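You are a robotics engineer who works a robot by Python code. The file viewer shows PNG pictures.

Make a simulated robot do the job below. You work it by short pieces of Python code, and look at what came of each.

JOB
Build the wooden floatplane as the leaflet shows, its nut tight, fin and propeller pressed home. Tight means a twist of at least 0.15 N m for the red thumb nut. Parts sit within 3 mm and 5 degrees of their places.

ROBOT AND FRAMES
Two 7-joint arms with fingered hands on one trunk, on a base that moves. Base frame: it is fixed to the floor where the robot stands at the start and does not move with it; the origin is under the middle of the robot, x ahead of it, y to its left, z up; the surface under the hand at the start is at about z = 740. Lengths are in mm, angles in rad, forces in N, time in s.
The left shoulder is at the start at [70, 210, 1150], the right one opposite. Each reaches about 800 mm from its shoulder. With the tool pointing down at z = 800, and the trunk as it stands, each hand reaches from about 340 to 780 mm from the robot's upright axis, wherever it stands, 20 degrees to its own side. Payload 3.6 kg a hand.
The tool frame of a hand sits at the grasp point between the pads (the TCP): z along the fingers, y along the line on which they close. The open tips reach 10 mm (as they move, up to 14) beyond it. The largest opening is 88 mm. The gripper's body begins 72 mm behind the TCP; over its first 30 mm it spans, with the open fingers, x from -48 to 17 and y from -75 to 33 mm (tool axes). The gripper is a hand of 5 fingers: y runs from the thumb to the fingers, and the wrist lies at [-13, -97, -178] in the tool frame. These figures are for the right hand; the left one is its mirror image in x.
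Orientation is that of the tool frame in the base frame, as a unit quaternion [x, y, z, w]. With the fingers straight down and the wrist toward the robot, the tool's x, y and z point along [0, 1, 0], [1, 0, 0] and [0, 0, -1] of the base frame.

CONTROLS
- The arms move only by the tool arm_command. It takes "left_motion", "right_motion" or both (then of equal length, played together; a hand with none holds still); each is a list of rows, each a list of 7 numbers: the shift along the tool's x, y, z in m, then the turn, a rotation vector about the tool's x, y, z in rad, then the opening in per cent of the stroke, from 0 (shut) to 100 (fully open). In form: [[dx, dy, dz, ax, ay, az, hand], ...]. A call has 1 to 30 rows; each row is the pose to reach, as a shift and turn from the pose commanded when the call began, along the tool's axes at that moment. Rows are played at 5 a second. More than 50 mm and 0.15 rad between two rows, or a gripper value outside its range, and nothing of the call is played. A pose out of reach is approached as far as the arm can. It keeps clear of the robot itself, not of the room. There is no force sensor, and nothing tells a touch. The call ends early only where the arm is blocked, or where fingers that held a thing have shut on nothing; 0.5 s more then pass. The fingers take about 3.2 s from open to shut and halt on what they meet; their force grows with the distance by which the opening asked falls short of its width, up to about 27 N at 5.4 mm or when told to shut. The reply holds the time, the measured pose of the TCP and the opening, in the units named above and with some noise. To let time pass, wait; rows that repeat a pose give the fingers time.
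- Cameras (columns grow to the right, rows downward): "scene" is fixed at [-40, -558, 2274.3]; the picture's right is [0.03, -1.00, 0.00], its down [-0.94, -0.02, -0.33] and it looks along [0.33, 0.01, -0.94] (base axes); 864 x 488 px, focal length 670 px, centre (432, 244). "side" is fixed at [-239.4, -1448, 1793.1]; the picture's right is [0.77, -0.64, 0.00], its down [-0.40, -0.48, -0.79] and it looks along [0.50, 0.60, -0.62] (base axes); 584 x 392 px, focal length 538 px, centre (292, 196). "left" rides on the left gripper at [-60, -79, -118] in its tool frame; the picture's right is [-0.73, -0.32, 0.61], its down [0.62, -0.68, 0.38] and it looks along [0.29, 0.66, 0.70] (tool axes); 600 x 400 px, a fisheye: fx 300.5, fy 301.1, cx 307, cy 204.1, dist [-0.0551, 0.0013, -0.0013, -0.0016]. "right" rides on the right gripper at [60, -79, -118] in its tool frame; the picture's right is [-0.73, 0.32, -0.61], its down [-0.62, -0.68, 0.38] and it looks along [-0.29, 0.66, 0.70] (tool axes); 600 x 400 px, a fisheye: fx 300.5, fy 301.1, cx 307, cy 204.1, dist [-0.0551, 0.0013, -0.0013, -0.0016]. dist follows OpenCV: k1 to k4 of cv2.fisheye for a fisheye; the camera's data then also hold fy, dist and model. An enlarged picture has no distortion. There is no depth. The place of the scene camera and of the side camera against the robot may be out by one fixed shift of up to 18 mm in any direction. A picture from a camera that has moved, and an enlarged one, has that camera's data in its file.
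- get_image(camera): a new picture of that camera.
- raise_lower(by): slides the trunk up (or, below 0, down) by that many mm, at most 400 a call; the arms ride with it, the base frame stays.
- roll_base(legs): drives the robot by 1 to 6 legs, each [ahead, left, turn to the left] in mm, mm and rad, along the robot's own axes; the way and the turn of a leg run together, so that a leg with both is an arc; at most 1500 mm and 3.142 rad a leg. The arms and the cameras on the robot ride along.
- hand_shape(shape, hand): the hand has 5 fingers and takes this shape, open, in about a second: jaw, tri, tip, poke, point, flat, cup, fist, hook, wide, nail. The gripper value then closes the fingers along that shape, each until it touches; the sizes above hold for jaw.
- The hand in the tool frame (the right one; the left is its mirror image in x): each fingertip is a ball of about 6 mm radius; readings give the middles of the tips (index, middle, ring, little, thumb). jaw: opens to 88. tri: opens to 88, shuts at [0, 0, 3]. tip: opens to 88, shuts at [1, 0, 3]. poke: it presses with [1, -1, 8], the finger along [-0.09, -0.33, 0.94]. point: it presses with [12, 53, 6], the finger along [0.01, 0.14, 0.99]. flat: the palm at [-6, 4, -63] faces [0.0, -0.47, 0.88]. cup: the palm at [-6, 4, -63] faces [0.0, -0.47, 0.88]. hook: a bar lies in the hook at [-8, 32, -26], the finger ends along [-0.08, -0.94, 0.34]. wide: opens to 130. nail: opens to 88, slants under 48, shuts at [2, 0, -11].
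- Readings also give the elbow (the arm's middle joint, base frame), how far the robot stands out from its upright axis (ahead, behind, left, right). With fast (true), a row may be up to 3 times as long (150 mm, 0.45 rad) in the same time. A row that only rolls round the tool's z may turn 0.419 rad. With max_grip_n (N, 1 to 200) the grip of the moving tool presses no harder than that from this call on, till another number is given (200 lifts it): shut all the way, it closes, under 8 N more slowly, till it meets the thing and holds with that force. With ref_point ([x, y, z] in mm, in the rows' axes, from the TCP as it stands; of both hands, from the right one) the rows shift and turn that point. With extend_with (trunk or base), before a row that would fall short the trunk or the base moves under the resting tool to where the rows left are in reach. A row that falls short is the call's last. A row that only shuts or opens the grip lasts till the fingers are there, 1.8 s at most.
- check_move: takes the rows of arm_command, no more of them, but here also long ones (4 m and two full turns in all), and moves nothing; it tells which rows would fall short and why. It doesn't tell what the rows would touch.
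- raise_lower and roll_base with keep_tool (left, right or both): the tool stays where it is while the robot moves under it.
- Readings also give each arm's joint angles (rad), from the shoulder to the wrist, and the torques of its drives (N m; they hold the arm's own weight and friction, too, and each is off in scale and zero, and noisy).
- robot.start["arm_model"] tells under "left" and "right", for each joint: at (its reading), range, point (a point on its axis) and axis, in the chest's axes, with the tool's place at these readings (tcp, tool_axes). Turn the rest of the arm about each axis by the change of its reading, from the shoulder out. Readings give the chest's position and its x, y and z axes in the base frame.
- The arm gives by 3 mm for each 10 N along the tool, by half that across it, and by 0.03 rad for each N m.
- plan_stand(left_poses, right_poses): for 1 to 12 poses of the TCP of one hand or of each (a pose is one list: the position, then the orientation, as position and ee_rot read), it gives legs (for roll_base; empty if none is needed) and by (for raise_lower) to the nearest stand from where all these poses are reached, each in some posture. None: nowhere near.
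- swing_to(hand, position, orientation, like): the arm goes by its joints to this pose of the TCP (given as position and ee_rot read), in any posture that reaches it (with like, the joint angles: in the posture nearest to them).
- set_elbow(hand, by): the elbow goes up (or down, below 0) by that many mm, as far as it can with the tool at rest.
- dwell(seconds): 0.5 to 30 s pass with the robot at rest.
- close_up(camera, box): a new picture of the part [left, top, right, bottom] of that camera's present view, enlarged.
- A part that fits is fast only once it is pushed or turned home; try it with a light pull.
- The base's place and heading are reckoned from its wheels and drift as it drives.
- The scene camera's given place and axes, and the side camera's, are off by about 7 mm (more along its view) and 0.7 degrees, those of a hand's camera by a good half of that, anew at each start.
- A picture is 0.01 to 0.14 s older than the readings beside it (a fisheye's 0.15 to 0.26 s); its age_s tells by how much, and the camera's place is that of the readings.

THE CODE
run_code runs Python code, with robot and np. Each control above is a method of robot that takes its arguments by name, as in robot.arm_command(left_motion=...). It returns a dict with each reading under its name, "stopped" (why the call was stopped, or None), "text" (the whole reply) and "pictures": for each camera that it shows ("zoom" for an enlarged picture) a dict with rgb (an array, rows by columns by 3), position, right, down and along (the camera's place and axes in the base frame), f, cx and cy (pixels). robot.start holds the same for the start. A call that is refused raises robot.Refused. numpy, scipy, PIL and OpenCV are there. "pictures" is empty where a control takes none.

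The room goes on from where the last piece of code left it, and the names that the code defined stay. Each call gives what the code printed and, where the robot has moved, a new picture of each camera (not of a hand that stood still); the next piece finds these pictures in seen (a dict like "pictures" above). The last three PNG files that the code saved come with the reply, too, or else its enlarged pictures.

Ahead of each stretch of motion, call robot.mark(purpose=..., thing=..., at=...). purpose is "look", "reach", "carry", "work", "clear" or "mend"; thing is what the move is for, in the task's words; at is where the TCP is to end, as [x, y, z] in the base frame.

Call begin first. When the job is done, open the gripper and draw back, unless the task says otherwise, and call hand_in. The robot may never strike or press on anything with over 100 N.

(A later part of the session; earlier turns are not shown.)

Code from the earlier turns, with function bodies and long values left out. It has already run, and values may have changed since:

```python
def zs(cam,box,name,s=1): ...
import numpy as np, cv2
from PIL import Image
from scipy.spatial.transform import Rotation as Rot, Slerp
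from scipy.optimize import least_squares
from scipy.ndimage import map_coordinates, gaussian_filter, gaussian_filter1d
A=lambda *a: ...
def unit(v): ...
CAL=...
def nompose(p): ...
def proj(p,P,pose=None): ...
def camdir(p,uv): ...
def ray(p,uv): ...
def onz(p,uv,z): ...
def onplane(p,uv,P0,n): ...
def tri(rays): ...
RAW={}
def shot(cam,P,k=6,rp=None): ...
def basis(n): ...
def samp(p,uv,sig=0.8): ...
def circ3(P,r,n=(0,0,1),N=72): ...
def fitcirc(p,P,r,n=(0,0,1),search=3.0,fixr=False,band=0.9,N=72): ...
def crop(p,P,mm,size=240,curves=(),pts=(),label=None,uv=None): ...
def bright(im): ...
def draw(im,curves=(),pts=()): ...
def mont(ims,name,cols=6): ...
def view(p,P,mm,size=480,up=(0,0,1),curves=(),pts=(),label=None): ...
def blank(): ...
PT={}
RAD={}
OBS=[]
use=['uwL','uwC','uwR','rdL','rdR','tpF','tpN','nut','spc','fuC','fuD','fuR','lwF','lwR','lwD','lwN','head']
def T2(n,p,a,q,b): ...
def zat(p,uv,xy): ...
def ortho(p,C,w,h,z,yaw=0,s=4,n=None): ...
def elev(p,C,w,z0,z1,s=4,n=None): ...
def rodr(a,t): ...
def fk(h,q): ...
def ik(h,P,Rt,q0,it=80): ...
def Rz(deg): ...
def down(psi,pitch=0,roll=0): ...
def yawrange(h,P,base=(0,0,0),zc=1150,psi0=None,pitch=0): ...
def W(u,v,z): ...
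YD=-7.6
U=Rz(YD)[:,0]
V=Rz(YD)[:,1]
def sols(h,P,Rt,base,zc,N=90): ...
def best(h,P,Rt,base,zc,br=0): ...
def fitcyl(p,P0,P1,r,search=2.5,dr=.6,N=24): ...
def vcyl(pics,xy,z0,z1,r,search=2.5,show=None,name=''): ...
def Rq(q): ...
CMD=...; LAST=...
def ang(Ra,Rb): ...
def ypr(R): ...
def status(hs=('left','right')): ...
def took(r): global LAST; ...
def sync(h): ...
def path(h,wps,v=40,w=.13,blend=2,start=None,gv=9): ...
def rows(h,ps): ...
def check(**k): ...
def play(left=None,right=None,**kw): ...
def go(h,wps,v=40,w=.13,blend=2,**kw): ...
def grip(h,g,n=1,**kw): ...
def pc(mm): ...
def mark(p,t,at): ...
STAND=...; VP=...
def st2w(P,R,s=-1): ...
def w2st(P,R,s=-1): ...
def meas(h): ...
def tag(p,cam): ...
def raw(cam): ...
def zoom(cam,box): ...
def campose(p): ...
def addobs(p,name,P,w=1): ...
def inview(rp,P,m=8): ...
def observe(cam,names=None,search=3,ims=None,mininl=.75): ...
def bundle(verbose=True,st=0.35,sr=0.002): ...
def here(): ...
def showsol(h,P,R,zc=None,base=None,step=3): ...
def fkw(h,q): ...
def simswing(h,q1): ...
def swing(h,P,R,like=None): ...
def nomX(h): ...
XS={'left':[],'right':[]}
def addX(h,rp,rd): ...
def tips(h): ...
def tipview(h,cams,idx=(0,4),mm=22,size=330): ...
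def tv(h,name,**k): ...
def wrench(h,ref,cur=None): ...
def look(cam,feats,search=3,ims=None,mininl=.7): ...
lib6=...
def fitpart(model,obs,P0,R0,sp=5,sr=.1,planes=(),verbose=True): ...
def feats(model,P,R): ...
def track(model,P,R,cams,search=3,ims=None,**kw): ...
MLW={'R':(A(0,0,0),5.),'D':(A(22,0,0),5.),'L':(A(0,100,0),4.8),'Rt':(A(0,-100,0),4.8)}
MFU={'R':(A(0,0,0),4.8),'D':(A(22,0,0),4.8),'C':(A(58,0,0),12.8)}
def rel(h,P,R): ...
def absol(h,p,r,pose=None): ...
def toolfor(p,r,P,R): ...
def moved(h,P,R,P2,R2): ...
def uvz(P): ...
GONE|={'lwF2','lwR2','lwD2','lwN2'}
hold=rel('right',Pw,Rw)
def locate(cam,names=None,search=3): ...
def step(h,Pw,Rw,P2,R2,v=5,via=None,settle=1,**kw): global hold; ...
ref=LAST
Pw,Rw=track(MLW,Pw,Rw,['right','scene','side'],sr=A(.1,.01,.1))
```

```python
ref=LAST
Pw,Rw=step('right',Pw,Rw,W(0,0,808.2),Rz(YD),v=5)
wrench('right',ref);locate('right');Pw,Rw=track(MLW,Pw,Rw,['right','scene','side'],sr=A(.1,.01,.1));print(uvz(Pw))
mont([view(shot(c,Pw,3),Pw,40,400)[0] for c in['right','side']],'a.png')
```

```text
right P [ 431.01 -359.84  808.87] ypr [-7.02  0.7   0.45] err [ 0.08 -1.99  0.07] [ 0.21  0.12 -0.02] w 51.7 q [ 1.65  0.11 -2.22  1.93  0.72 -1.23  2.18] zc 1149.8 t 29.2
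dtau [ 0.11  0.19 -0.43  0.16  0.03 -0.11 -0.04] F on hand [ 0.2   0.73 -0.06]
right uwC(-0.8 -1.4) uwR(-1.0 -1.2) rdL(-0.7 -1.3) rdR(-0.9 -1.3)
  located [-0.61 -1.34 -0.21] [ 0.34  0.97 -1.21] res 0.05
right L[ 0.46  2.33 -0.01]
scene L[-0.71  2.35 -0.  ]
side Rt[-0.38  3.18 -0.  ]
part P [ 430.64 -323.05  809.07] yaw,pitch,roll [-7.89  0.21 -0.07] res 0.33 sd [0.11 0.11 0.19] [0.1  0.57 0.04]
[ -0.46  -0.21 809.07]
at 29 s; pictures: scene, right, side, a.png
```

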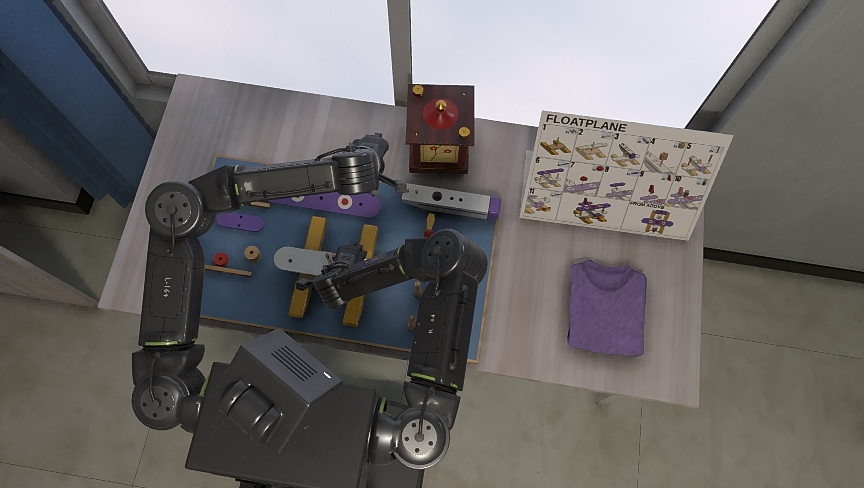

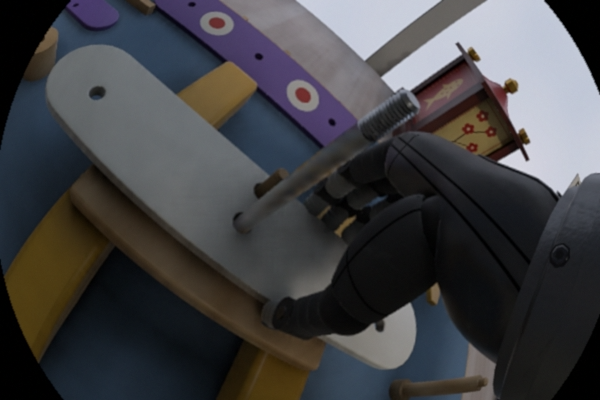

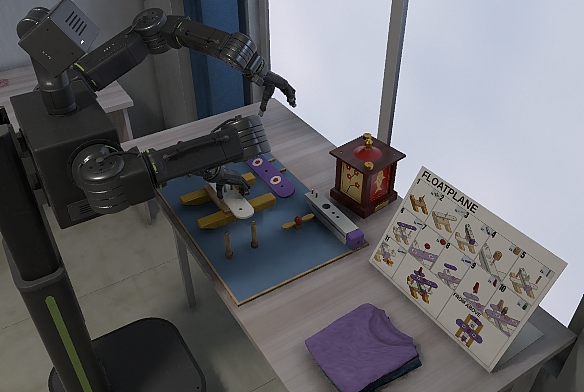

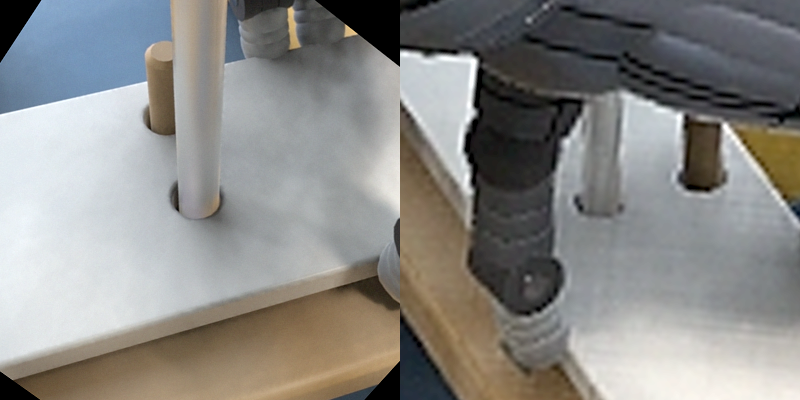

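```python
Image.fromarray(elev(shot('right',W(0,0,893),3),PT['rod'],24,878,908,14)).save('a.png')
lib6=lib6.replace("T,Q=meas(h);return Q.T","T,Q=CMD[h][:2];return Q.T").replace("pose or meas(h)","pose or CMD[h][:2]").replace("T=meas(h)[0];","T=CMD[h][0];");open('lib6.py','w').write(lib6);exec(lib6)
P0,R0=CMD['right'][:2];end=A(375,-588,920)
mark('clear','lower wing',end)
ps=[(P0,R0,pc(72))]
ps+=path('right',[(P0+A(0,0,25)-3*V,None,None,12),(P0+A(0,0,110)-70*V,down(0),None,30),(end,down(45),None,40)],start=ps[0])
r=check(right=ps)
if 'fall short' not in r['text']: play(right=ps)
Pw,Rw=track(MLW,Pw,Rw,['scene','side'],sr=A(.1,.01,.1));print(uvz(Pw));observe('right');observe('scene')
```

```text
check 15 every row is in reach
right fingertips at the last pose, as now bent (base frame): [[396.0, -560.0, 914.0], [406.0, -569.0, 913.0], [415.0, -579.0, 917.0], [422.0, -591.0, 927.0], [353.0, -609.0, 914.0]]
right P [ 373.48 -589.28  919.77] ypr [44.87  0.06  0.15] err [-1.52 -1.28 -0.23] [ 0.15  0.06 -0.13] w 72.7 q [ 1.92  1.31 -2.15  2.25  1.48 -0.68  0.01] zc 1148.6 t 34.0
scene D[-0.28  0.4   0.  ] L[-0.12  0.34  0.  ] Rt[-0.72  0.72  0.  ]
side L[-1.04 -2.33  0.01]
part P [ 431.13 -322.14  806.35] yaw,pitch,roll [-8.05 -0.2  -0.  ] res 0.1 sd [0.19 0.08 0.56] [0.28 0.45 0.08]
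[ -0.09   0.76 806.35]
right uwL(0.8 -2.1) uwC(0.7 -2.3) uwR(0.6 -2.1) rdL(0.8 -2.2) rdR(0.7 -2.3) head(1.9 -1.2)
scene uwC(0.0 0.0) uwR(0.0 -0.0) rdR(-0.0 0.0) tpF(0.0 0.1) tpN(0.0 -0.0) nut(0.0 -0.0) spc(-0.0 -0.0) fuC(-0.0 -0.0) fuD(-0.0 -0.0) fuR(-0.0 -0.0)
at 34 s; pictures: scene, right, side, a.png
```

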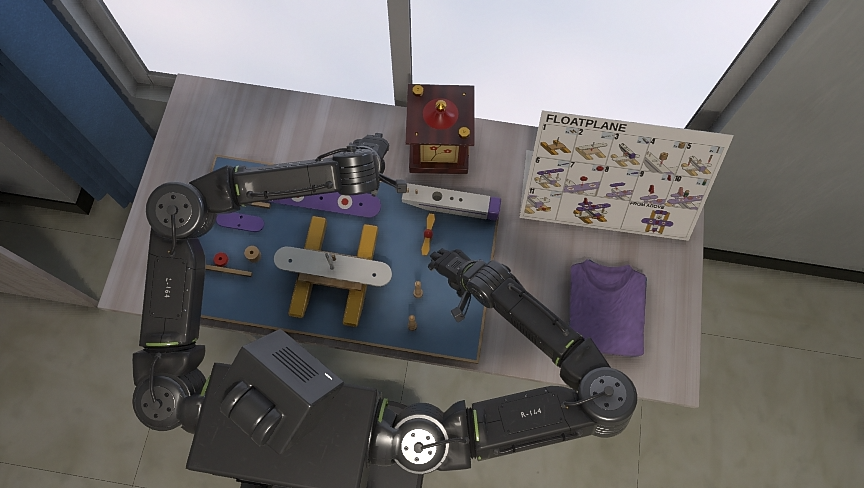

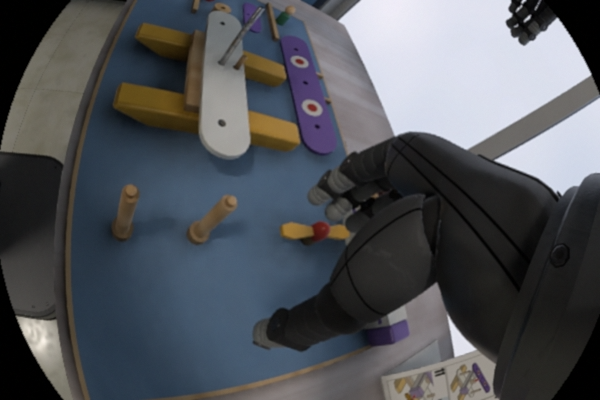

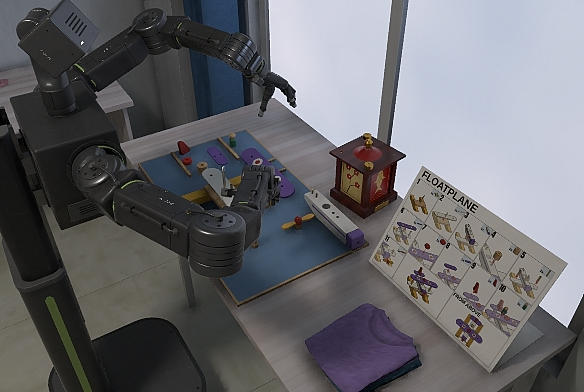

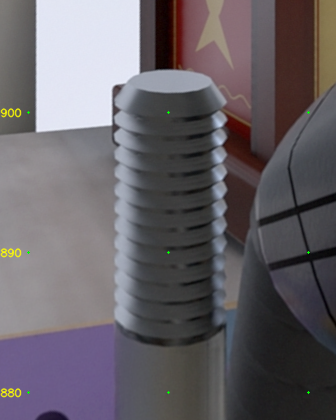

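```python
locate('right');Pw,Rw=track(MLW,Pw,Rw,['scene','side','right'],sr=A(.003,.003,.1));print(uvz(Pw))
LW=(Pw,Rw)
b=here();tgt=W(-412,-250,0);d=Rz(b[2]).T@(tgt-A(b[0],b[1],0));print(b,tgt,d)
def drive(leg):
    b0=A(LAST['robot x, y, heading']);old={h:w2st(*CMD[h][:2]) for h in CMD}
    r=took(robot.roll_base(legs=[[float(x) for x in leg]]));b1=A(LAST['robot x, y, heading']);STAND.append(STAND[-1].copy());Q=Rz(np.degrees(b1[2]-b0[2]))
    for h in CMD: CMD[h][:2]=st2w(Q@(old[h][0]-A(b0[0],b0[1],0))+A(b1[0],b1[1],0),Q@old[h][1])
    status()
mark('reach','fuselage',[622,-585,785])
drive([d[0],d[1],0])
observe('right',search=6);observe('left',search=6);bundle();blank()
```

```text
right uwL(0.8 -2.1) uwC(0.8 -2.3) uwR(0.6 -2.1) rdL(0.8 -2.2) rdR(0.7 -2.3) head(1.8 -1.2)
  located [-1.17 -1.57  0.43] [ 0.8   0.33 -1.55] res 0.13
scene D[ 0.14 -0.04  0.  ] L[-0.02  0.05 -0.  ] Rt[-0.04  0.01 -0.  ]
side L[0.06 0.05 0.  ]
right L[0.04 0.15 0.  ] Rt[0.18 0.06 0.  ]
part P [ 431.14 -322.16  806.45] yaw,pitch,roll [-8.03 -0.23 -0.01] res 0.11 sd [0.05 0.05 0.1 ] [0.05 0.17 0.02]
[ -0.08   0.74 806.45]
(np.float64(-13.413691431619215), np.float64(-325.873222449846), np.float64(-7.233453555449804)) [ -10.32 -516.21    0.  ] [  27.03 -188.44    0.  ]
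left P [ 546.92 -631.15 1099.57] ypr [-7.18 -0.17  0.15] err [-2.17 -2.23  0.3 ] [ 0.09  0.08 -0.07] w 87.7 q [ 1.94  0.19 -1.66  1.48  1.31 -1.41  1.32] zc 1150.0 t 36.4
right P [ 378.92 -775.08  920.97] ypr [45.12  0.17  0.19] err [-0.96 -0.84  0.97] [ 0.26  0.02 -0.11] w 72.7 q [ 1.92  1.31 -2.15  2.25  1.48 -0.68  0.01] zc 1150.0 t 36.4
right uwC(0.1 2.6) uwR(0.6 2.6) rdL(-0.2 2.5) rdR(0.4 2.7) fuC(2.0 3.2) fuD(2.3 3.1) fuR(2.4 3.0)
left uwC(0.3 3.5) uwR(0.5 3.3) rdR(0.3 3.4) fuC(1.2 3.3) fuD(1.5 3.2) fuR(1.5 3.1)
left [2.7  1.57 4.3 ] [0.36 0.21 0.29] sd [0.64 0.69 0.63]
right [-0.43  1.15  3.36] [-0.19  0.41 -0.03] sd [0.45 0.5  0.42]
stand [-1.49 -4.35  3.25] -0.17 sd [1.37 0.73 0.33] ('right14', '[-0.38  0.26  0.55]', '[ 0.9  -1.07  1.75]') ('left14', '[0.28 0.18 0.21]', '[-0.23 -0.31  0.14]')
rms 0.052 bad []
at 36 s; pictures: scene, right, left, side, z.png
```

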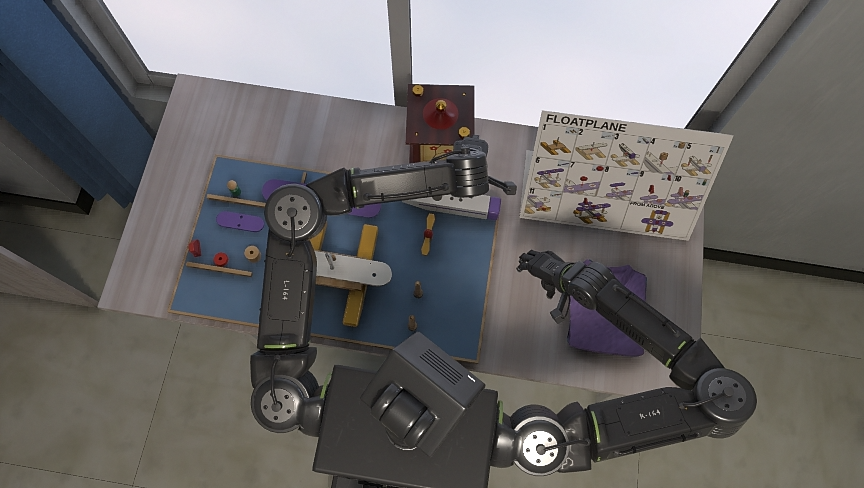

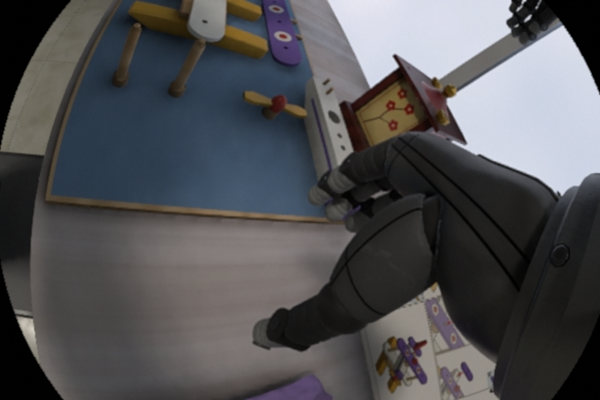

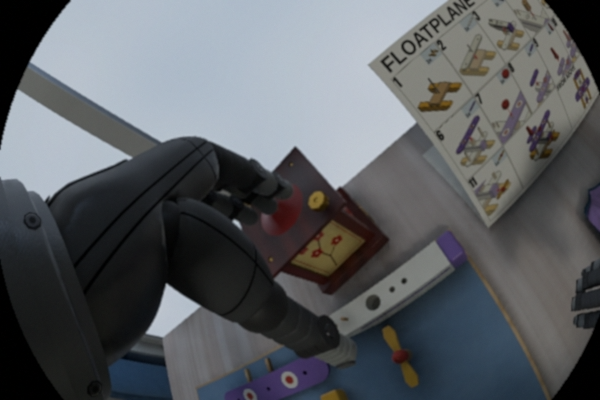

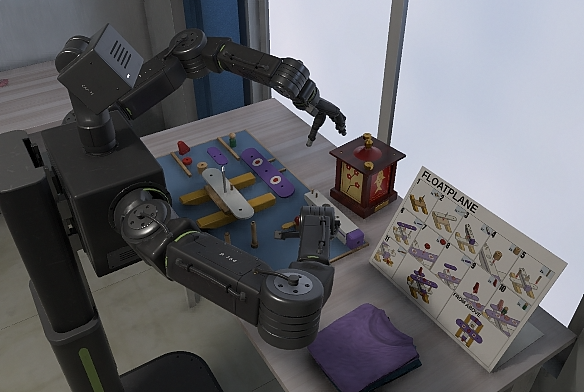

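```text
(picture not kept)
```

```python
S=RAW['scene'];D=RAW['side']
LC=[tri([ray(S,a),ray(D,b)])[0] for a,b in[((541,111),(422,166)),((520,218),(369,261)),((733,135.5),(568.5,262)),((688,240),(491,372))]]
nL=unit(np.cross(LC[1]-LC[0],LC[2]-LC[0]));ex=unit(LC[2]-LC[0]);ey=unit(np.cross(ex,nL));
if ey[2]>0: ey=-ey
lf=zoom('scene',[515,105,740,245]);lp=raw('left')
def panel(uv,w,s=5):
    C=onplane(lf,uv,LC[0],nL);p=shot('left',C,4,lp)
    if p is None: p=shot('scene',C)
    a=(np.arange(450)+.5)/450*w-w/2;ga,gb=np.meshgrid(a,a);m=(proj(p,C+ga[...,None]*ex+gb[...,None]*ey)-.5).astype(np.float32)
    return bright(cv2.remap(p['rgb'],m[...,0],m[...,1],cv2.INTER_CUBIC))
mont([panel((510,300),70),panel((635,310),70),panel((310,365),85),panel((140,345),70),panel((275,265),70),panel((700,185),75)],'a.png',3)
```

```text
at 36 s; pictures: a.png
```

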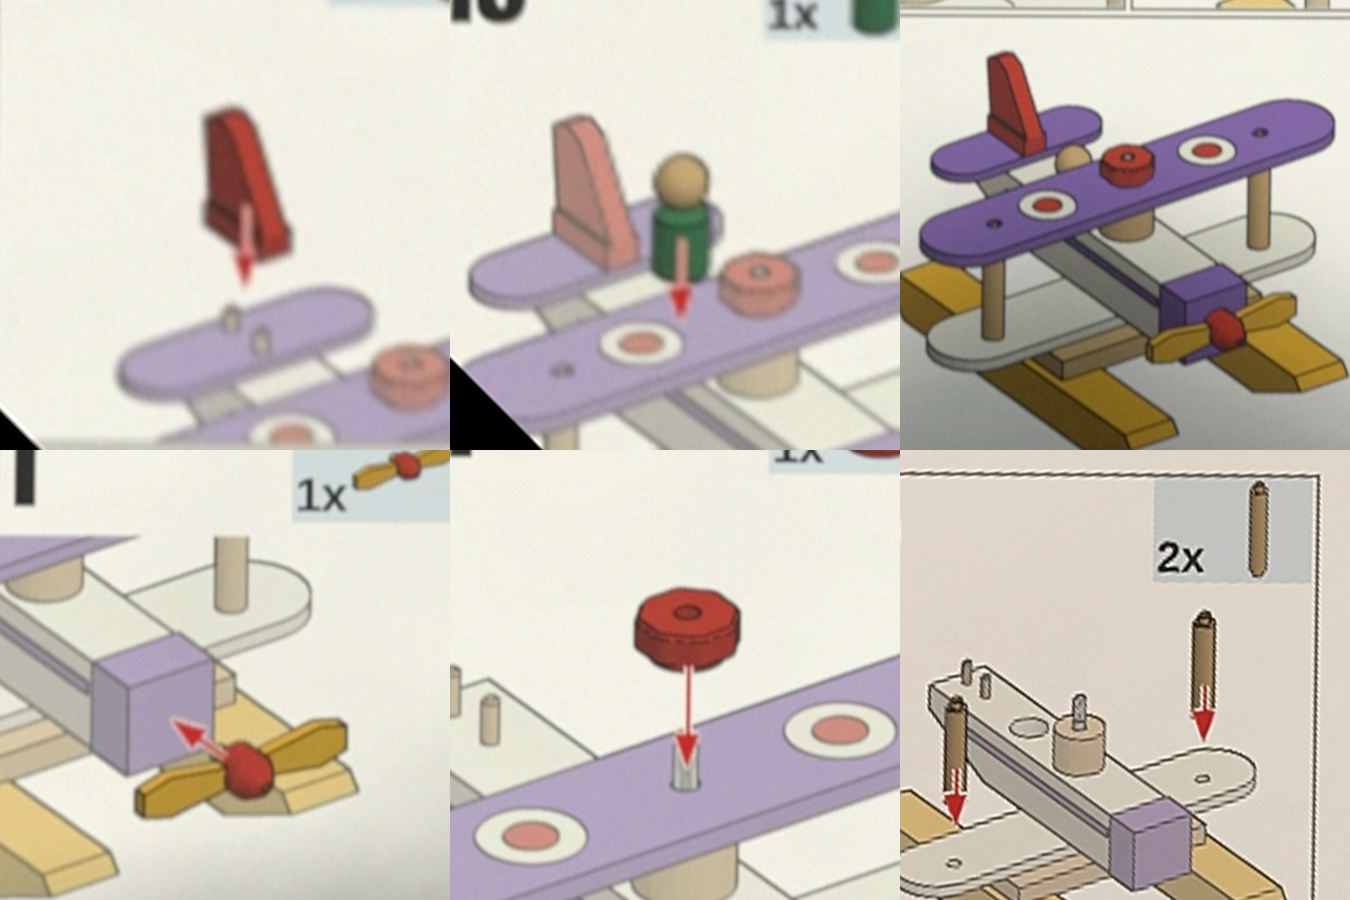

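```python
d=PT['fuC']-PT['fuR'];yF=np.degrees(np.arctan2(d[1],d[0]));print(yF,onz(S,(440,173),741))
Pf,Rf=PT['fuR'].copy(),Rz(yF)
G=Pf+Rf@A(25,0,-14);Rg=down(yF-90)
mark('reach','fuselage',G)
ps=path('left',[(G+A(0,0,120)-15*U,Rg,pc(64)),(G+A(0,0,34),Rg,pc(62),22)]);ps+=[ps[-1]]
Tt,Rt=toolfor(Rg.T@(Pf-G),Rg.T@Rf,W(0,0,956),Rz(YD))
r=check(left=ps+path('left',[(G,None,None),(G+A(0,0,150)-50*U,None,None),(Tt,Rt,None),(Tt-A(0,0,106),None,None)],start=ps[-1]))
if 'fall short' not in r['text']:
    play(left=ps);observe('left',search=4);bundle();observe('side',['fuR','fuD','fuC']);print(LAST['left_fingertips'],(tips('left')-Pf)@Rf)
blank()
```

```text
82.41901792368246 [ 716.38 -568.15  741.  ]
check 35 every row is in reach
left fingertips at the last pose, as now bent (base frame): [[443.0, -372.0, 831.0], [457.0, -374.0, 830.0], [471.0, -376.0, 833.0], [484.0, -376.0, 849.0], [461.0, -274.0, 832.0]]
left P [ 617.5  -597.51  818.25] ypr [-7.39 -0.09  0.08] err [-3.8  -2.48  0.52] [0.09 0.08 0.19] w 62.1 q [ 1.52  0.14 -2.04  1.2   0.97 -0.9   1.45] zc 1150.2 t 40.0
left fuD(-0.4 -1.0) fuR(-0.3 -1.0)
left [2.61 1.64 4.37] [0.37 0.22 0.3 ] sd [0.62 0.66 0.61]
right [-0.46  1.14  3.35] [-0.2   0.41 -0.03] sd [0.45 0.5  0.42]
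stand [-1.35 -4.06  3.25] -0.16 sd [1.16 0.67 0.33] ('left14', '[ 0.5  -0.03  0.03]', '[-0.47 -0.02 -0.06]') ('left15', '[-0.42  0.35  0.3 ]', '[ 0.62 -0.02  1.37]')
rms 0.052 bad []
side fuR(0.0 -0.1)
[[-4.8, 37.6, 2.5], [8.9, 36.5, 2.4], [23.0, 37.2, 0.2], [35.0, 39.7, -10.5], [-0.2, -37.9, 1.5]] [[ 17.7  -34.3   17.95]
 [ 31.39 -33.15  18.07]
 [ 45.49 -33.8   20.29]
 [ 57.49 -36.28  31.  ]
 [ 22.04  41.22  19.07]]
at 40 s; pictures: scene, left, side, z.png
```

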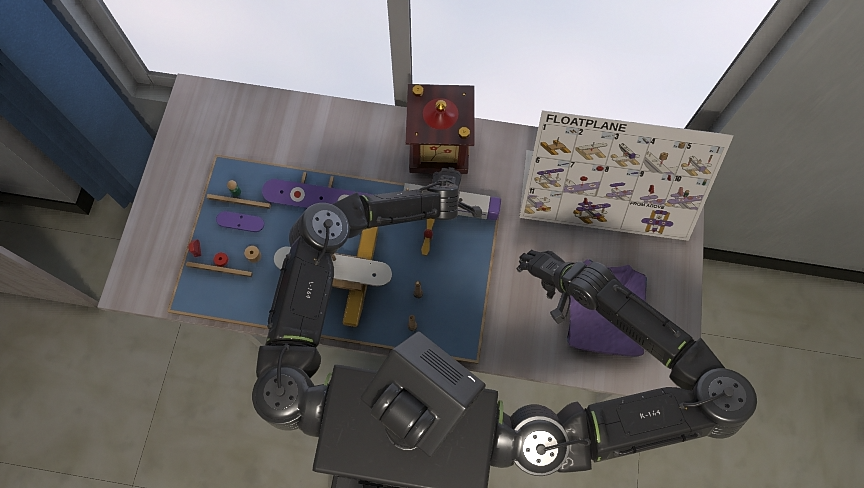

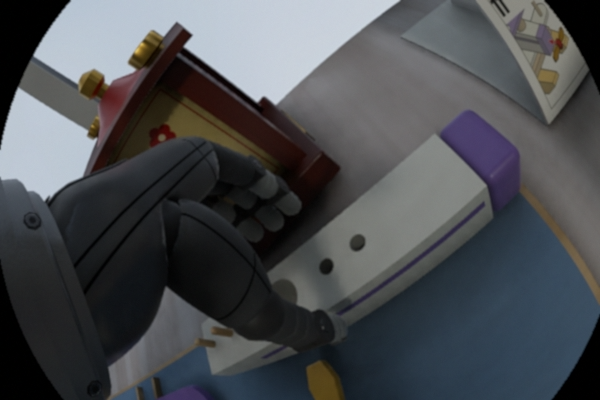

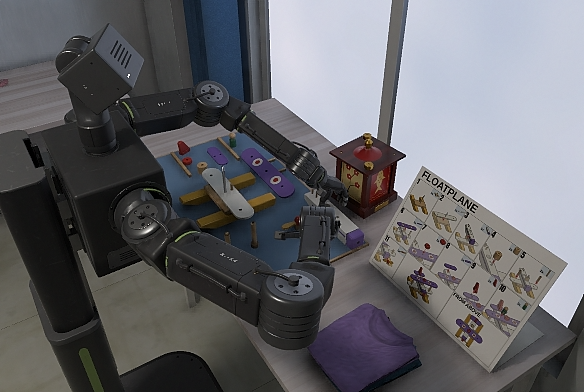

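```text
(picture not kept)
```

```python
def truetool(h,rp=None):
    rp=rp or raw(h)
    if rp['v'] not in XV: XV.add(rp['v']);addX(h,rp,LAST)
    x=np.mean(XS[h],0);c,R=campose(rp);d=CAL[h];R=R@Rot.from_rotvec(-d[3:]).as_matrix();c=c-R@d[:3]
    T=R@Rot.from_rotvec(-x[3:]).as_matrix();return c-T@x[:3],T
XV=set()
def resync(h,rp=None):
    P,R=truetool(h,rp);print('  resync',P-CMD[h][0],np.degrees(ang(CMD[h][1],R)));CMD[h][:2]=P,R
resync('left');resync('right')
ref=LAST
ps=path('left',[(G+A(0,0,24),Rg,None,8),(G,Rg,pc(58),12)]);ps+=[(G,Rg,0)]
play(left=ps,max_grip_n=200);print(LAST['left_fingertips'])
Pf,Rf=track(MFU,Pf,Rf,['left','side','right'],sr=A(.003,.003,.05),sp=A(3,3,.3));hold=rel('left',Pf,Rf);print(hold[0])
mark('carry','fuselage',W(25,0,836))
ps=path('left',[(G+A(0,0,25),None,None,10)]);play(left=ps+[ps[-1]]);wrench('left',ref)
Pf,Rf=absol('left',*hold)
def box(P,R,x0,x1,y0,y1,z0,z1,n=14):
    C=[A(x,y,z) for x in(x0,x1) for y in(y0,y1) for z in(z0,z1)]
    return P+np.vstack([np.linspace(C[i],C[i|b],n) for i in range(8) for b in(1,2,4) if not i&b])@R.T
mont([view(shot(c,Pf+Rf@A(22,0,-22),k),Pf+Rf@A(22,0,-22),130,500,curves=[box(Pf,Rf,-70,142,-22,22,-44,0)])[0] for c,k in[('side',4),('right',2.5)]],'a.png')
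```

```text
resync [-3.54 -1.8   0.83] [0.21 0.05 0.14]
  resync [ 0.21 -0.89  1.33] [ 0.13 -0.05 -0.17]
left P [ 622.48 -596.11  782.35] ypr [-8.03 -0.14 -0.33] err [ 1.17 -1.09 -1.38] [-0.31  0.18 -0.45] w 32.5 q [ 1.45  0.1  -2.07  1.1   0.95 -0.82  1.45] zc 1150.1 t 43.2
[[-5.7, 23.7, 3.0], [10.2, 24.2, 2.9], [22.7, 24.6, -0.2], [34.6, 33.5, -10.3], [-0.8, -25.6, 2.2]]
left R[ 0.39 -1.63  0.  ] D[-0.36 -1.54  0.  ]
side R[ 1.33 -0.52  0.  ]
right R[ 2.88 -0.19  0.  ] D[ 2.21 -0.13  0.  ]
part P [ 617.08 -622.09  799.98] yaw,pitch,roll [84.53  0.02  0.  ] res 0.44 sd [0.13 0.08 0.13] [0.15 0.17 0.27]
[-27.39  -0.62 -16.25]
left P [ 621.18 -594.71  807.45] ypr [-7.87 -0.23 -0.26] err [-0.13  0.32 -1.28] [-0.23  0.26 -0.29] w 31.7 q [ 1.49  0.13 -2.04  1.16  0.96 -0.86  1.44] zc 1149.2 t 44.4
dtau [ 1.16 -0.31  0.49 -0.19  0.    0.14 -0.07] F on hand [ 0.3   0.27 -1.79]
at 44 s; pictures: scene, left, side, a.png
```

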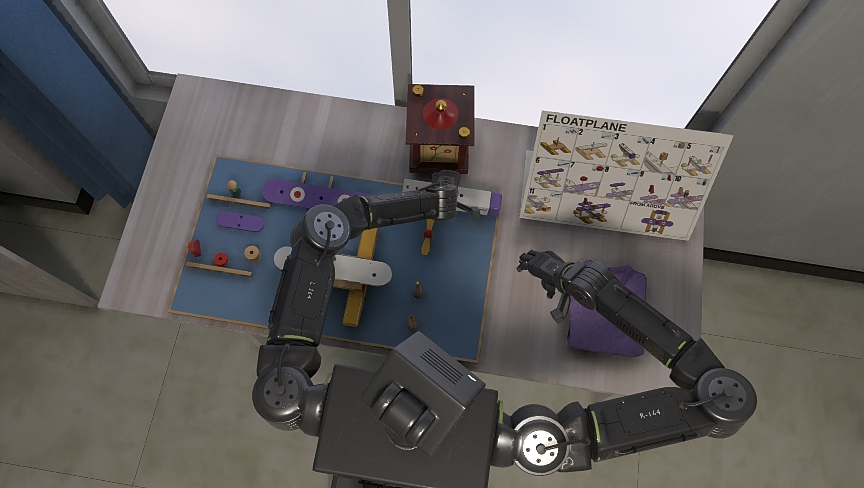

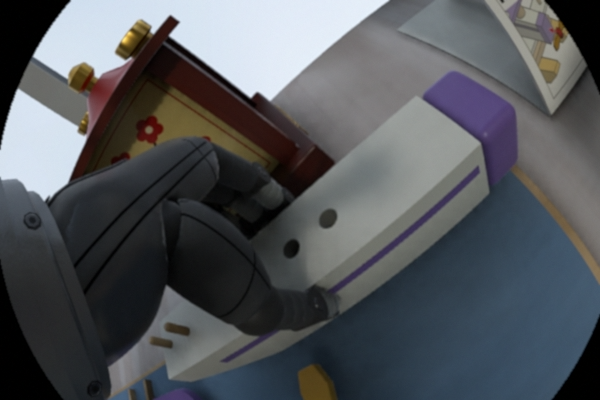

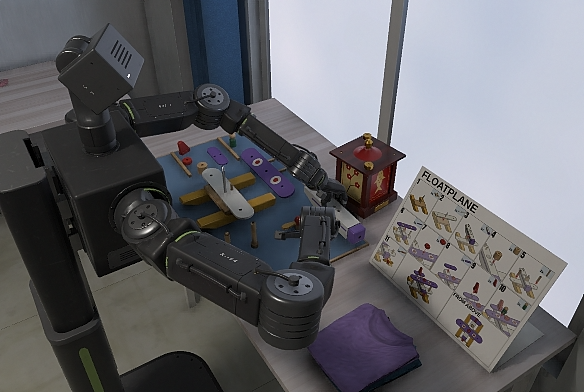

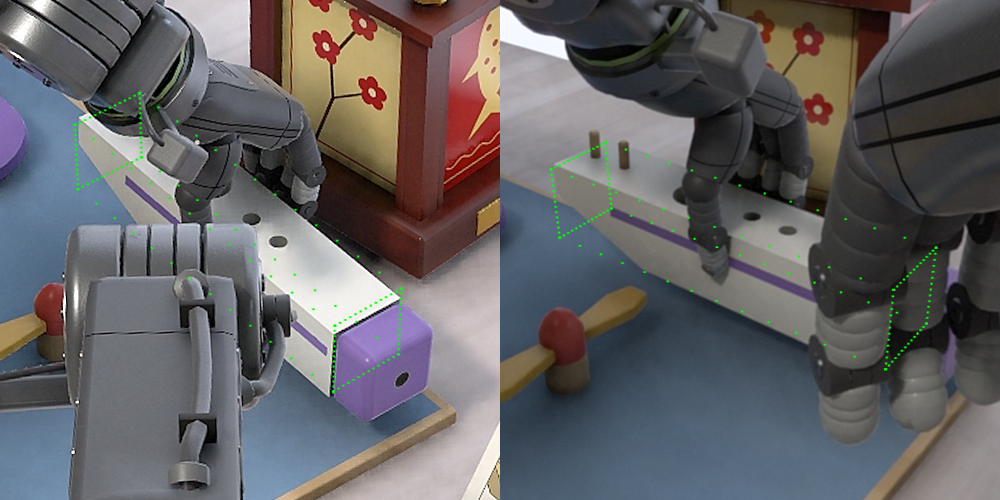

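```python
lib7=r'''
def edges(segs,p,P,R,search=2.5,L=12,minG=4):
    """segs: (a,b,[face normals]); plane constraints from the strongest edge near each piece"""
    c=campose(p)[0];H,Wd=p['rgb'].shape[:2];out=[];s=np.arange(-search,search+.01,.05)
    for a,b,ns in segs:
        a,b=A(a),A(b);k=max(1,int(np.linalg.norm(b-a)/L))
        for i in range(k):
            m=a+(b-a)*(i+.5)/k;M=P+R@m
            if ns and max((R@A(n))@unit(c-M) for n in ns)<.12: continue
            d=R@(b-a)/k;n=unit(np.cross(M-c,d));uv=proj(p,M+np.linspace(-.42,.42,9)[:,None,None]*d+s[None,:,None]*n)
            if (M-c)@campose(p)[1][:,2]<20 or uv.min()<3 or uv[...,0].max()>Wd-3 or uv[...,1].max()>H-3: continue
            G=np.median(np.linalg.norm(gaussian_filter1d(samp(p,uv),3,axis=1,order=1,mode='nearest'),axis=-1),0)*20;j=G.argmax()
            if G[j]>minG and 3<j<len(s)-4: out.append((m,M+s[j]*n,n))
    return out
def fitpart(model,obs,P0,R0,sp=5,sr=.1,planes=(),verbose=True,x0=None,fs=2.5):
    L=[(model[k][0],v[0],e) for o in obs for k,v in o.items() for e in basis(v[1])];nl=len(L);L+=list(planes)
    if not L: print('nothing seen');return P0,R0
    M,Q,N=[A([l[i] for l in L]) for i in range(3)];sg=np.where(np.arange(len(L))<nl,.08,.15)
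    def f(x):
        R=Rot.from_rotvec(x[3:]).as_matrix()@R0;e=((P0+x[:3]+M@R.T-Q)*N).sum(1)/sg
        return np.concatenate([e,x[:3]/sp,x[3:]/sr])
    x=np.zeros(6)
    for fsc in(10,fs): s=least_squares(f,x,x_scale=[1,1,1,.01,.01,.01],loss='cauchy',f_scale=fsc);x=s.x
    sd=np.sqrt(np.diag(np.linalg.pinv(s.jac.T@s.jac)));P,R=P0+x[:3],Rot.from_rotvec(x[3:]).as_matrix()@R0;e=abs(s.fun[:-6])*sg
    if verbose: print('part P',P,'yaw,pitch,roll',Rot.from_matrix(R).as_euler('ZYX',degrees=True),'holes',e[:nl].max().round(2) if nl else None,'edges %d/%d'%((e[nl:]<.3).sum(),len(e)-nl),'sd',sd[:3],np.degrees(sd[3:]))
    return P,R
def trackE(model,segs,P,R,cams,pics,search=3,name=None,mm=100,ctr=(0,0,0),L=12,size=450,**kw):
    P0,R0=P,R
    obs=[look(c,feats(model,P,R),search) for c in cams] if model else []
    for it,se in enumerate((search,1.2)):
        pls=[edges(segs,p,P,R,se,L) for p in pics]
        P,R=fitpart(model,obs,P0,R0,planes=sum(pls,[]),verbose=it==1,**kw)
    if name:
        mont([view(p,P+R@A(ctr),mm,size,curves=[A([q for m,q,n in pl if abs((P+R@m-q)@n)<.3] or [P]),A([q for m,q,n in pl if abs((P+R@m-q)@n)>=.3] or [P])],label=p['cam'])[0] for p,pl in zip(pics,pls)],name,3)
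    return P,R
def prism(poly,y0,y1):
    """edges of a polygon (x,z) extruded along y"""
    poly=A(poly);n=len(poly);c=poly.mean(0);N=[];out=[]
    for i in range(n):
        d=poly[(i+1)%n]-poly[i];m=unit([d[1],-d[0]]);m*=np.sign(m@(poly[i]-c));N.append((m[0],0,m[1]))
    for i in range(n):
        a,b=poly[i],poly[(i+1)%n]
        for y,sy in((y0,-1),(y1,1)): out.append(((a[0],y,a[1]),(b[0],y,b[1]),[N[i],(0,sy,0)]))
        out.append(((a[0],y0,a[1]),(a[0],y1,a[1]),[N[i],N[i-1]]))
    return out
SFU=prism([(-70,0),(142,0),(142,-18),(80,-44),(-70,-44)],-22,22)
def pics(P,**k): return [p for p in(shot(c,P,z) for c,z in k.items()) if p is not None]
'''
open('lib7.py','w').write(lib7);exec(lib7)
GONE|={'fuC','fuD','fuR'}
locate('right');locate('left')
C=Pf+Rf@A(22,0,-22)
Pf,Rf=trackE(MFU,SFU,Pf,Rf,['side','right'],pics(C,side=5,scene=6,right=3),name='a.png',mm=125,ctr=(22,0,-22));hold=rel('left',Pf,Rf);print(hold[0])
look('left',feats(MFU,Pf,Rf))
s=shot('side',Pf+Rf@A(-98,0,-22));Q,rr,inl=fitcirc(s,Pf+Rf@A(-98,0,-22),4.6,Rf[:,0]);print(Rf.T@(Q-Pf),rr,inl)
```

```text
right uwC(1.4 0.3) uwR(1.3 0.2) rdL(1.4 0.4) rdR(1.3 0.3)
  located [-0.63  0.14 -0.  ] [ 0.05 -1.5  -0.01] res 0.04
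left 
  located [0. 0. 0.] [0. 0. 0.] res None
side R[-1.66 -2.3   0.  ] D[-0.59 -1.73  0.  ]
right 
part P [ 619.83 -620.36  819.23] yaw,pitch,roll [83.5  -1.94  0.21] holes 0.53 edges 82/149 sd [0.06 0.06 0.07] [0.05 0.08 0.04]
[-25.31   1.87 -10.49]
left R[ 0.47 -0.83 -0.03] D[ 0.37 -0.45 -0.02]
[-98.    -0.5  -22.53] 4.326492345730233 0.8888888888888888
at 44 s; pictures: a.png
```

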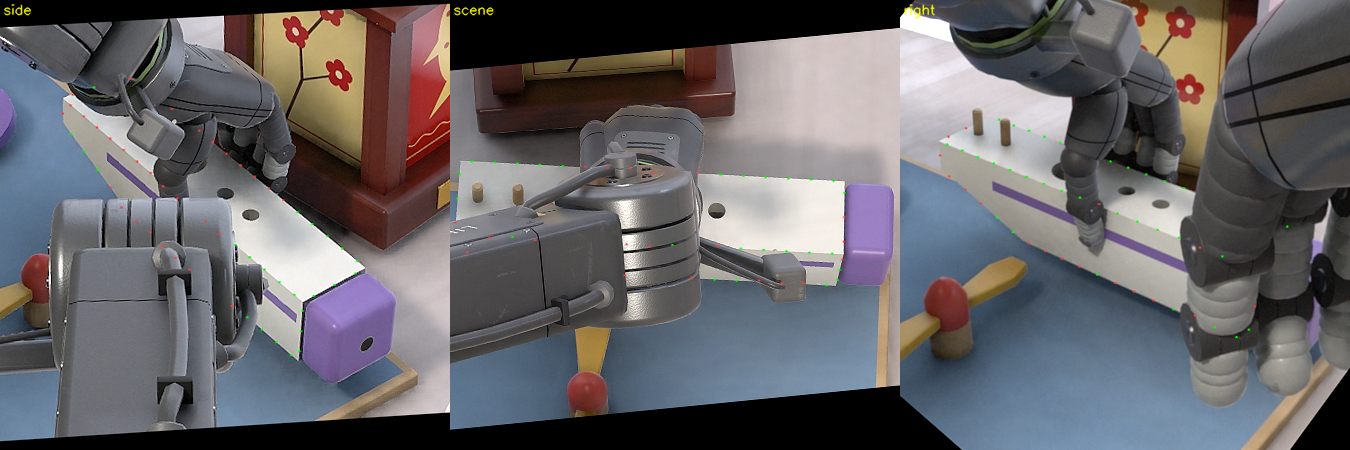

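```python
Tt,Rt=toolfor(*hold,W(0,0,958),Rz(YD));print(Tt,ypr(Rt))
P0=CMD['left'][0]
ps=path('left',[(P0+A(0,0,85)-20*U,None,None,30),(A(565,-525,950),down(-32),None,30),(Tt+A(6,-14,8),Rt,None,30),(Tt,Rt,None,12)],w=.12);ps+=[ps[-1]]
r=check(left=ps+path('left',[(Tt-A(0,0,108),None,None)],start=ps[-1]))
if 'fall short' not in r['text']:
    play(left=ps);print(LAST['left_fingertips'])
    Pf,Rf=absol('left',*hold);locate('right');C=Pf+Rf@A(22,0,-22)
    Pf,Rf=trackE(MFU,SFU,Pf,Rf,['side','scene'],pics(C,side=5,scene=5,right=3),search=4,name='a.png',mm=125,ctr=(22,0,-22));print(uvz(Pf),uvz(Pf-44*Rf[:,2]),rel('left',Pf,Rf)[0])
```

```text
[ 456.05 -324.86  946.65] [-98.68   0.25  -1.93]
check 26 every row is in reach
left fingertips at the last pose, as now bent (base frame): [[450.0, -343.0, 831.0], [464.0, -346.0, 831.0], [478.0, -348.0, 833.0], [490.0, -357.0, 843.0], [463.0, -295.0, 831.0]]
left P [ 457.86 -324.34  943.95] ypr [-98.87   0.61  -1.91] err [ 1.81  0.52 -2.7 ] [-0.36  0.03 -0.19] w 31.4 q [ 1.74  1.21 -1.87  1.83  2.21 -1.13 -1.17] zc 1148.6 t 49.5
[[-5.7, 23.7, 3.0], [9.5, 24.6, 3.4], [22.0, 25.1, -0.1], [36.5, 30.5, -9.4], [-0.1, -25.3, 2.5]]
right uwC(0.3 -2.1) uwR(0.1 -1.9) rdL(0.3 -2.3) rdR(0.2 -2.0)
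  located [-0.1  -0.7  -0.22] [ 1.1  -0.52 -1.3 ] res 0.03
side R[1.52 5.41 0.  ]
scene R[1.18 4.7  0.  ] D[1.45 4.59 0.  ]
part P [ 430.73 -320.95  960.67] yaw,pitch,roll [-7.93 -1.76 -0.45] holes 2.22 edges 68/85 sd [0.06 0.05 0.06] [0.08 0.04 0.05]
[ -0.64   1.88 960.67] [  0.7    1.53 916.69] [-26.08   0.01 -13.15]
at 49 s; pictures: scene, left, side, a.png
```

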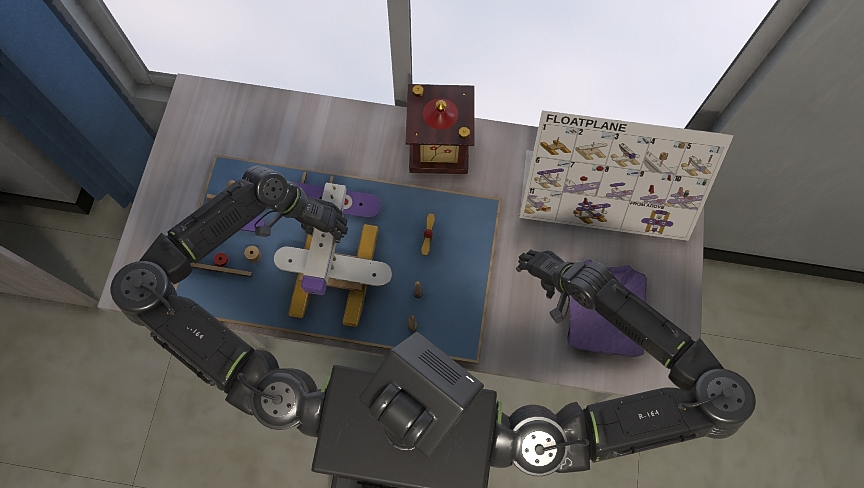

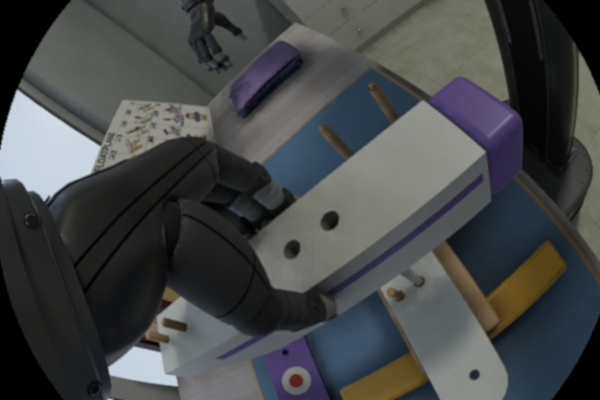

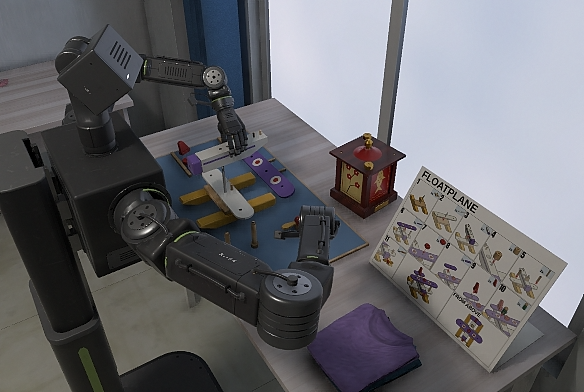

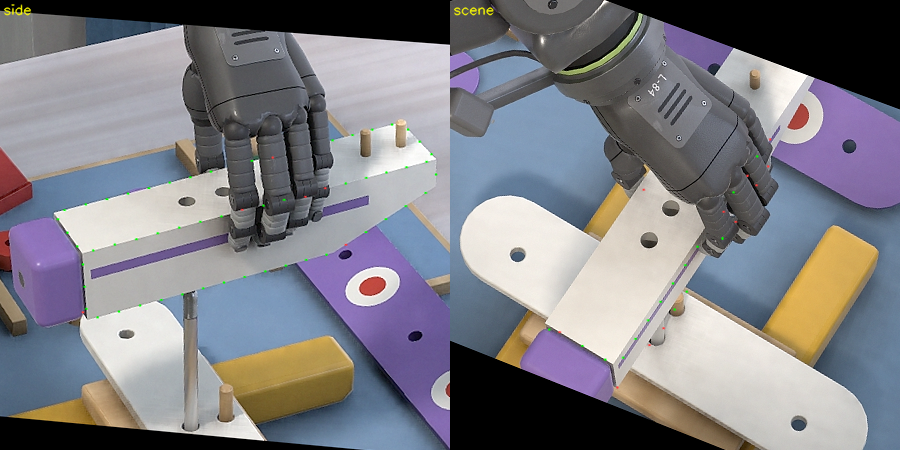

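```python
lib7=lib7.replace("    for it,se in enumerate((search,1.2)):","    if sum(map(len,obs))>1: P,R=fitpart(model,obs,P0,R0,sp=3,sr=.01,verbose=False)\n    for it,se in enumerate((search,1.2)):");open('lib7.py','w').write(lib7);exec(lib7)
Pf,Rf=trackE(MFU,SFU,Pf,Rf,['side','scene'],pics(C,side=5,scene=4),search=3,name='a.png',mm=125,ctr=(22,0,-22),size=350);print(uvz(Pf),uvz(Pf-44*Rf[:,2]),rel('left',Pf,Rf)[0])
LW=track(MLW,*LW,['scene','side'],sr=A(.003,.003,.1))
for k,m in(('wL','L'),('wR','Rt')): PT[k]=LW[0]+LW[1]@MLW[m][0];RAD[k]=4.8;use.append(k)
locate('left',search=5);look('left',feats(MFU,Pf,Rf));print(truetool('left')[0]-CMD['left'][0])
```

```text
side R[-0.01  0.04 -0.  ]
scene R[ 0.62  2.29 -0.01] D[ 0.59  2.21 -0.01]
part P [ 432.1  -318.35  958.72] yaw,pitch,roll [-8.18 -1.97 -0.57] holes 0.11 edges 96/117 sd [0.04 0.03 0.04] [0.07 0.03 0.02]
[  0.37   4.64 958.72] [  1.88   4.19 914.75] [-25.05  -2.77 -11.24]
scene L[-0.19  0.   -0.  ] Rt[-0.07 -0.   -0.  ]
side D[ 0.1  -0.18  0.  ] L[-0.19 -0.23 -0.  ] Rt[-0.03 -0.17  0.  ]
part P [ 431.15 -322.15  806.26] yaw,pitch,roll [-8.   -0.26 -0.02] holes 0.18 edges 0/0 sd [0.06 0.07 0.1 ] [0.05 0.16 0.03]
left uwR(1.2 -2.7) rdR(1.3 -2.9) wL(2.0 -3.1)
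  located [ 1.92  0.08 -2.94] [-0.6   0.73 -2.02] res 0.05
left R[ 0.43 -0.75  0.03] D[ 0.6  -0.72  0.03]
[ 1.5   3.4  -0.25]
at 49 s; pictures: a.png
```

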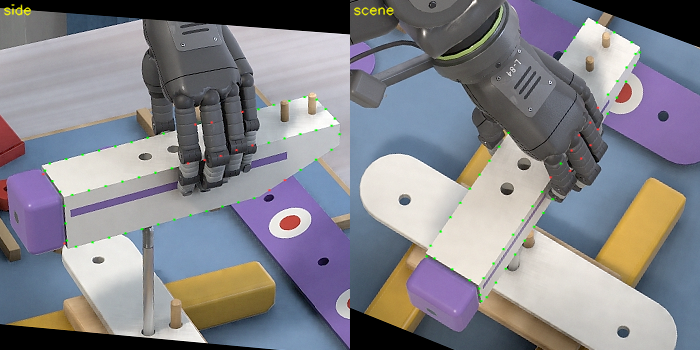

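```python
def Ry(d): return rodr(A(0,1,0),np.radians(d))
def Rx(d): return rodr(A(1,0,0),np.radians(d))
def fus(name=None):
    global Pf,Rf
    C=Pf+Rf@A(22,0,-22)
    Pf,Rf=trackE(MFU,SFU,Pf,Rf,['side','scene'],pics(C,side=5,scene=4),search=2.5,name=name,mm=125,ctr=(22,0,-22),size=350);print('top',uvz(Pf),'bottom',uvz(Pf-44*Rf[:,2]),'dowel hole',uvz(Pf+Rf@A(22,0,-44)))
Pf,Rf=step('left',Pf,Rf,W(0,0,949.5),Rz(YD)@Ry(.4),v=4)
fus();blank()
```

```text
left P [ 456.85 -328.04  935.05] ypr [-98.42   0.08  -4.25] err [ 2.21  0.93 -1.34] [-0.39 -0.01 -0.33] w 31.4 q [ 1.72  1.19 -1.88  1.81  2.21 -1.13 -1.15] zc 1148.6 t 50.9
side R[ 0.71 -0.45 -0.01] D[ 0.64 -0.41 -0.  ]
scene R[ 0.59 -0.17 -0.  ] D[ 0.64 -0.22 -0.  ]
part P [ 431.9  -323.03  949.21] yaw,pitch,roll [-7.74  0.22  0.09] holes 0.12 edges 96/115 sd [0.04 0.03 0.04] [0.07 0.03 0.02]
top [  0.78  -0.02 949.21] bottom [  0.62   0.05 905.21] dowel hole [ 22.62  -0.01 905.13]
at 51 s; pictures: scene, left, side, z.png
```

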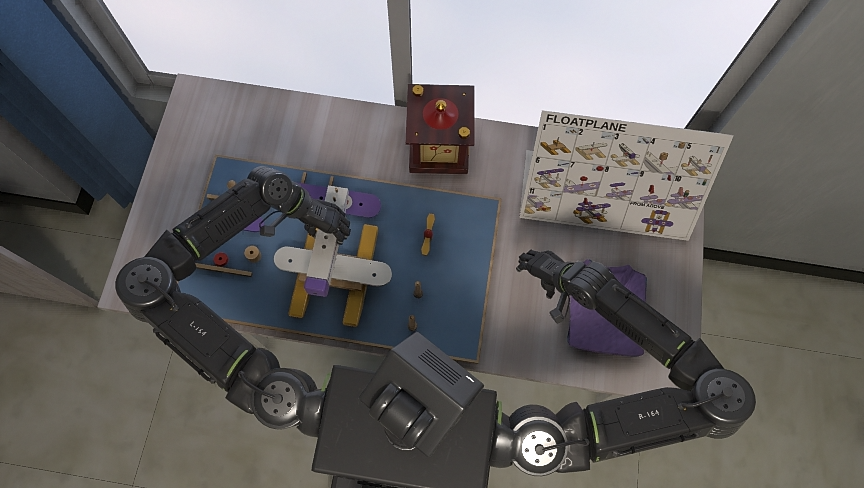

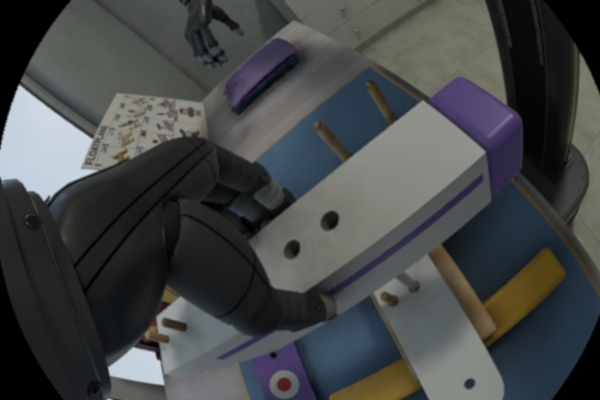

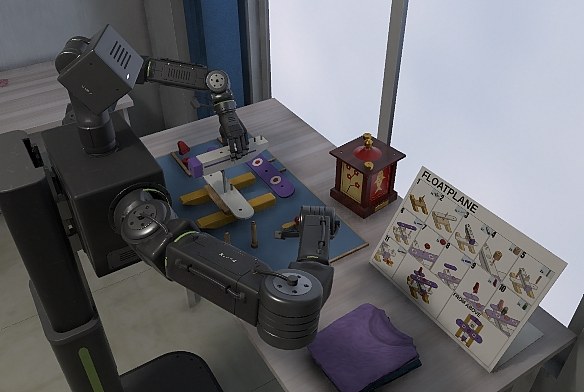

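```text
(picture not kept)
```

```python
ref=LAST
Pf,Rf=step('left',Pf,Rf,W(0,0,938),Rz(YD)@Ry(.2),v=3.5,via=(0,0,10));fus();wrench('left',ref)
if abs(Pf[2]-938)<1.2 and abs(Rf[2,0])<.02:
    Pf,Rf=step('left',Pf,Rf,W(0,0,877),Rz(YD),v=9);fus();wrench('left',ref)
blank()
```

```text
left P [ 455.34 -329.23  925.35] ypr [-98.42   0.18  -4.12] err [ 1.47 -0.42  0.16] [-0.41 -0.11 -0.47] w 31.4 q [ 1.69  1.18 -1.88  1.81  2.2  -1.11 -1.16] zc 1148.6 t 52.4
side R[-1.05 -0.76  0.  ] D[-0.98 -0.31  0.  ]
scene R[-1.18 -0.42  0.  ] D[-1.12 -0.17  0.  ]
part P [ 430.17 -323.28  937.7 ] yaw,pitch,roll [-6.98 -0.13  0.1 ] holes 0.12 edges 97/118 sd [0.04 0.03 0.04] [0.07 0.03 0.02]
top [ -0.9  -0.5 937.7] bottom [ -0.79  -0.42 893.7 ] dowel hole [ 21.21  -0.18 893.75]
dtau [-0.22  0.01  0.37 -0.07  0.08 -0.07 -0.07] F on hand [ 0.22 -0.23 -0.8 ]
left P [ 455.75 -327.53  862.45] ypr [-99.     0.1   -4.25] err [ 1.02  1.17 -1.99] [-0.23 -0.14 -0.43] w 31.6 q [ 1.56  1.13 -1.92  1.74  2.19 -0.99 -1.28] zc 1151.0 t 54.6
side D[0.65 0.11 0.  ]
scene R[ 0.38 -0.27  0.  ] D[ 0.43 -0.24  0.  ]
part P [ 431.47 -323.25  877.34] yaw,pitch,roll [-7.42  0.05 -0.09] holes 0.08 edges 100/117 sd [0.04 0.03 0.05] [0.06 0.03 0.02]
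top [  0.39  -0.3  877.34] bottom [  0.35  -0.37 833.34] dowel hole [ 22.35  -0.3  833.33]
dtau [ 0.26  1.21 -0.08 -0.05  0.05 -0.18 -0.02] F on hand [ 0.64 -1.35 -1.36]
at 55 s; pictures: scene, left, side, z.png
```

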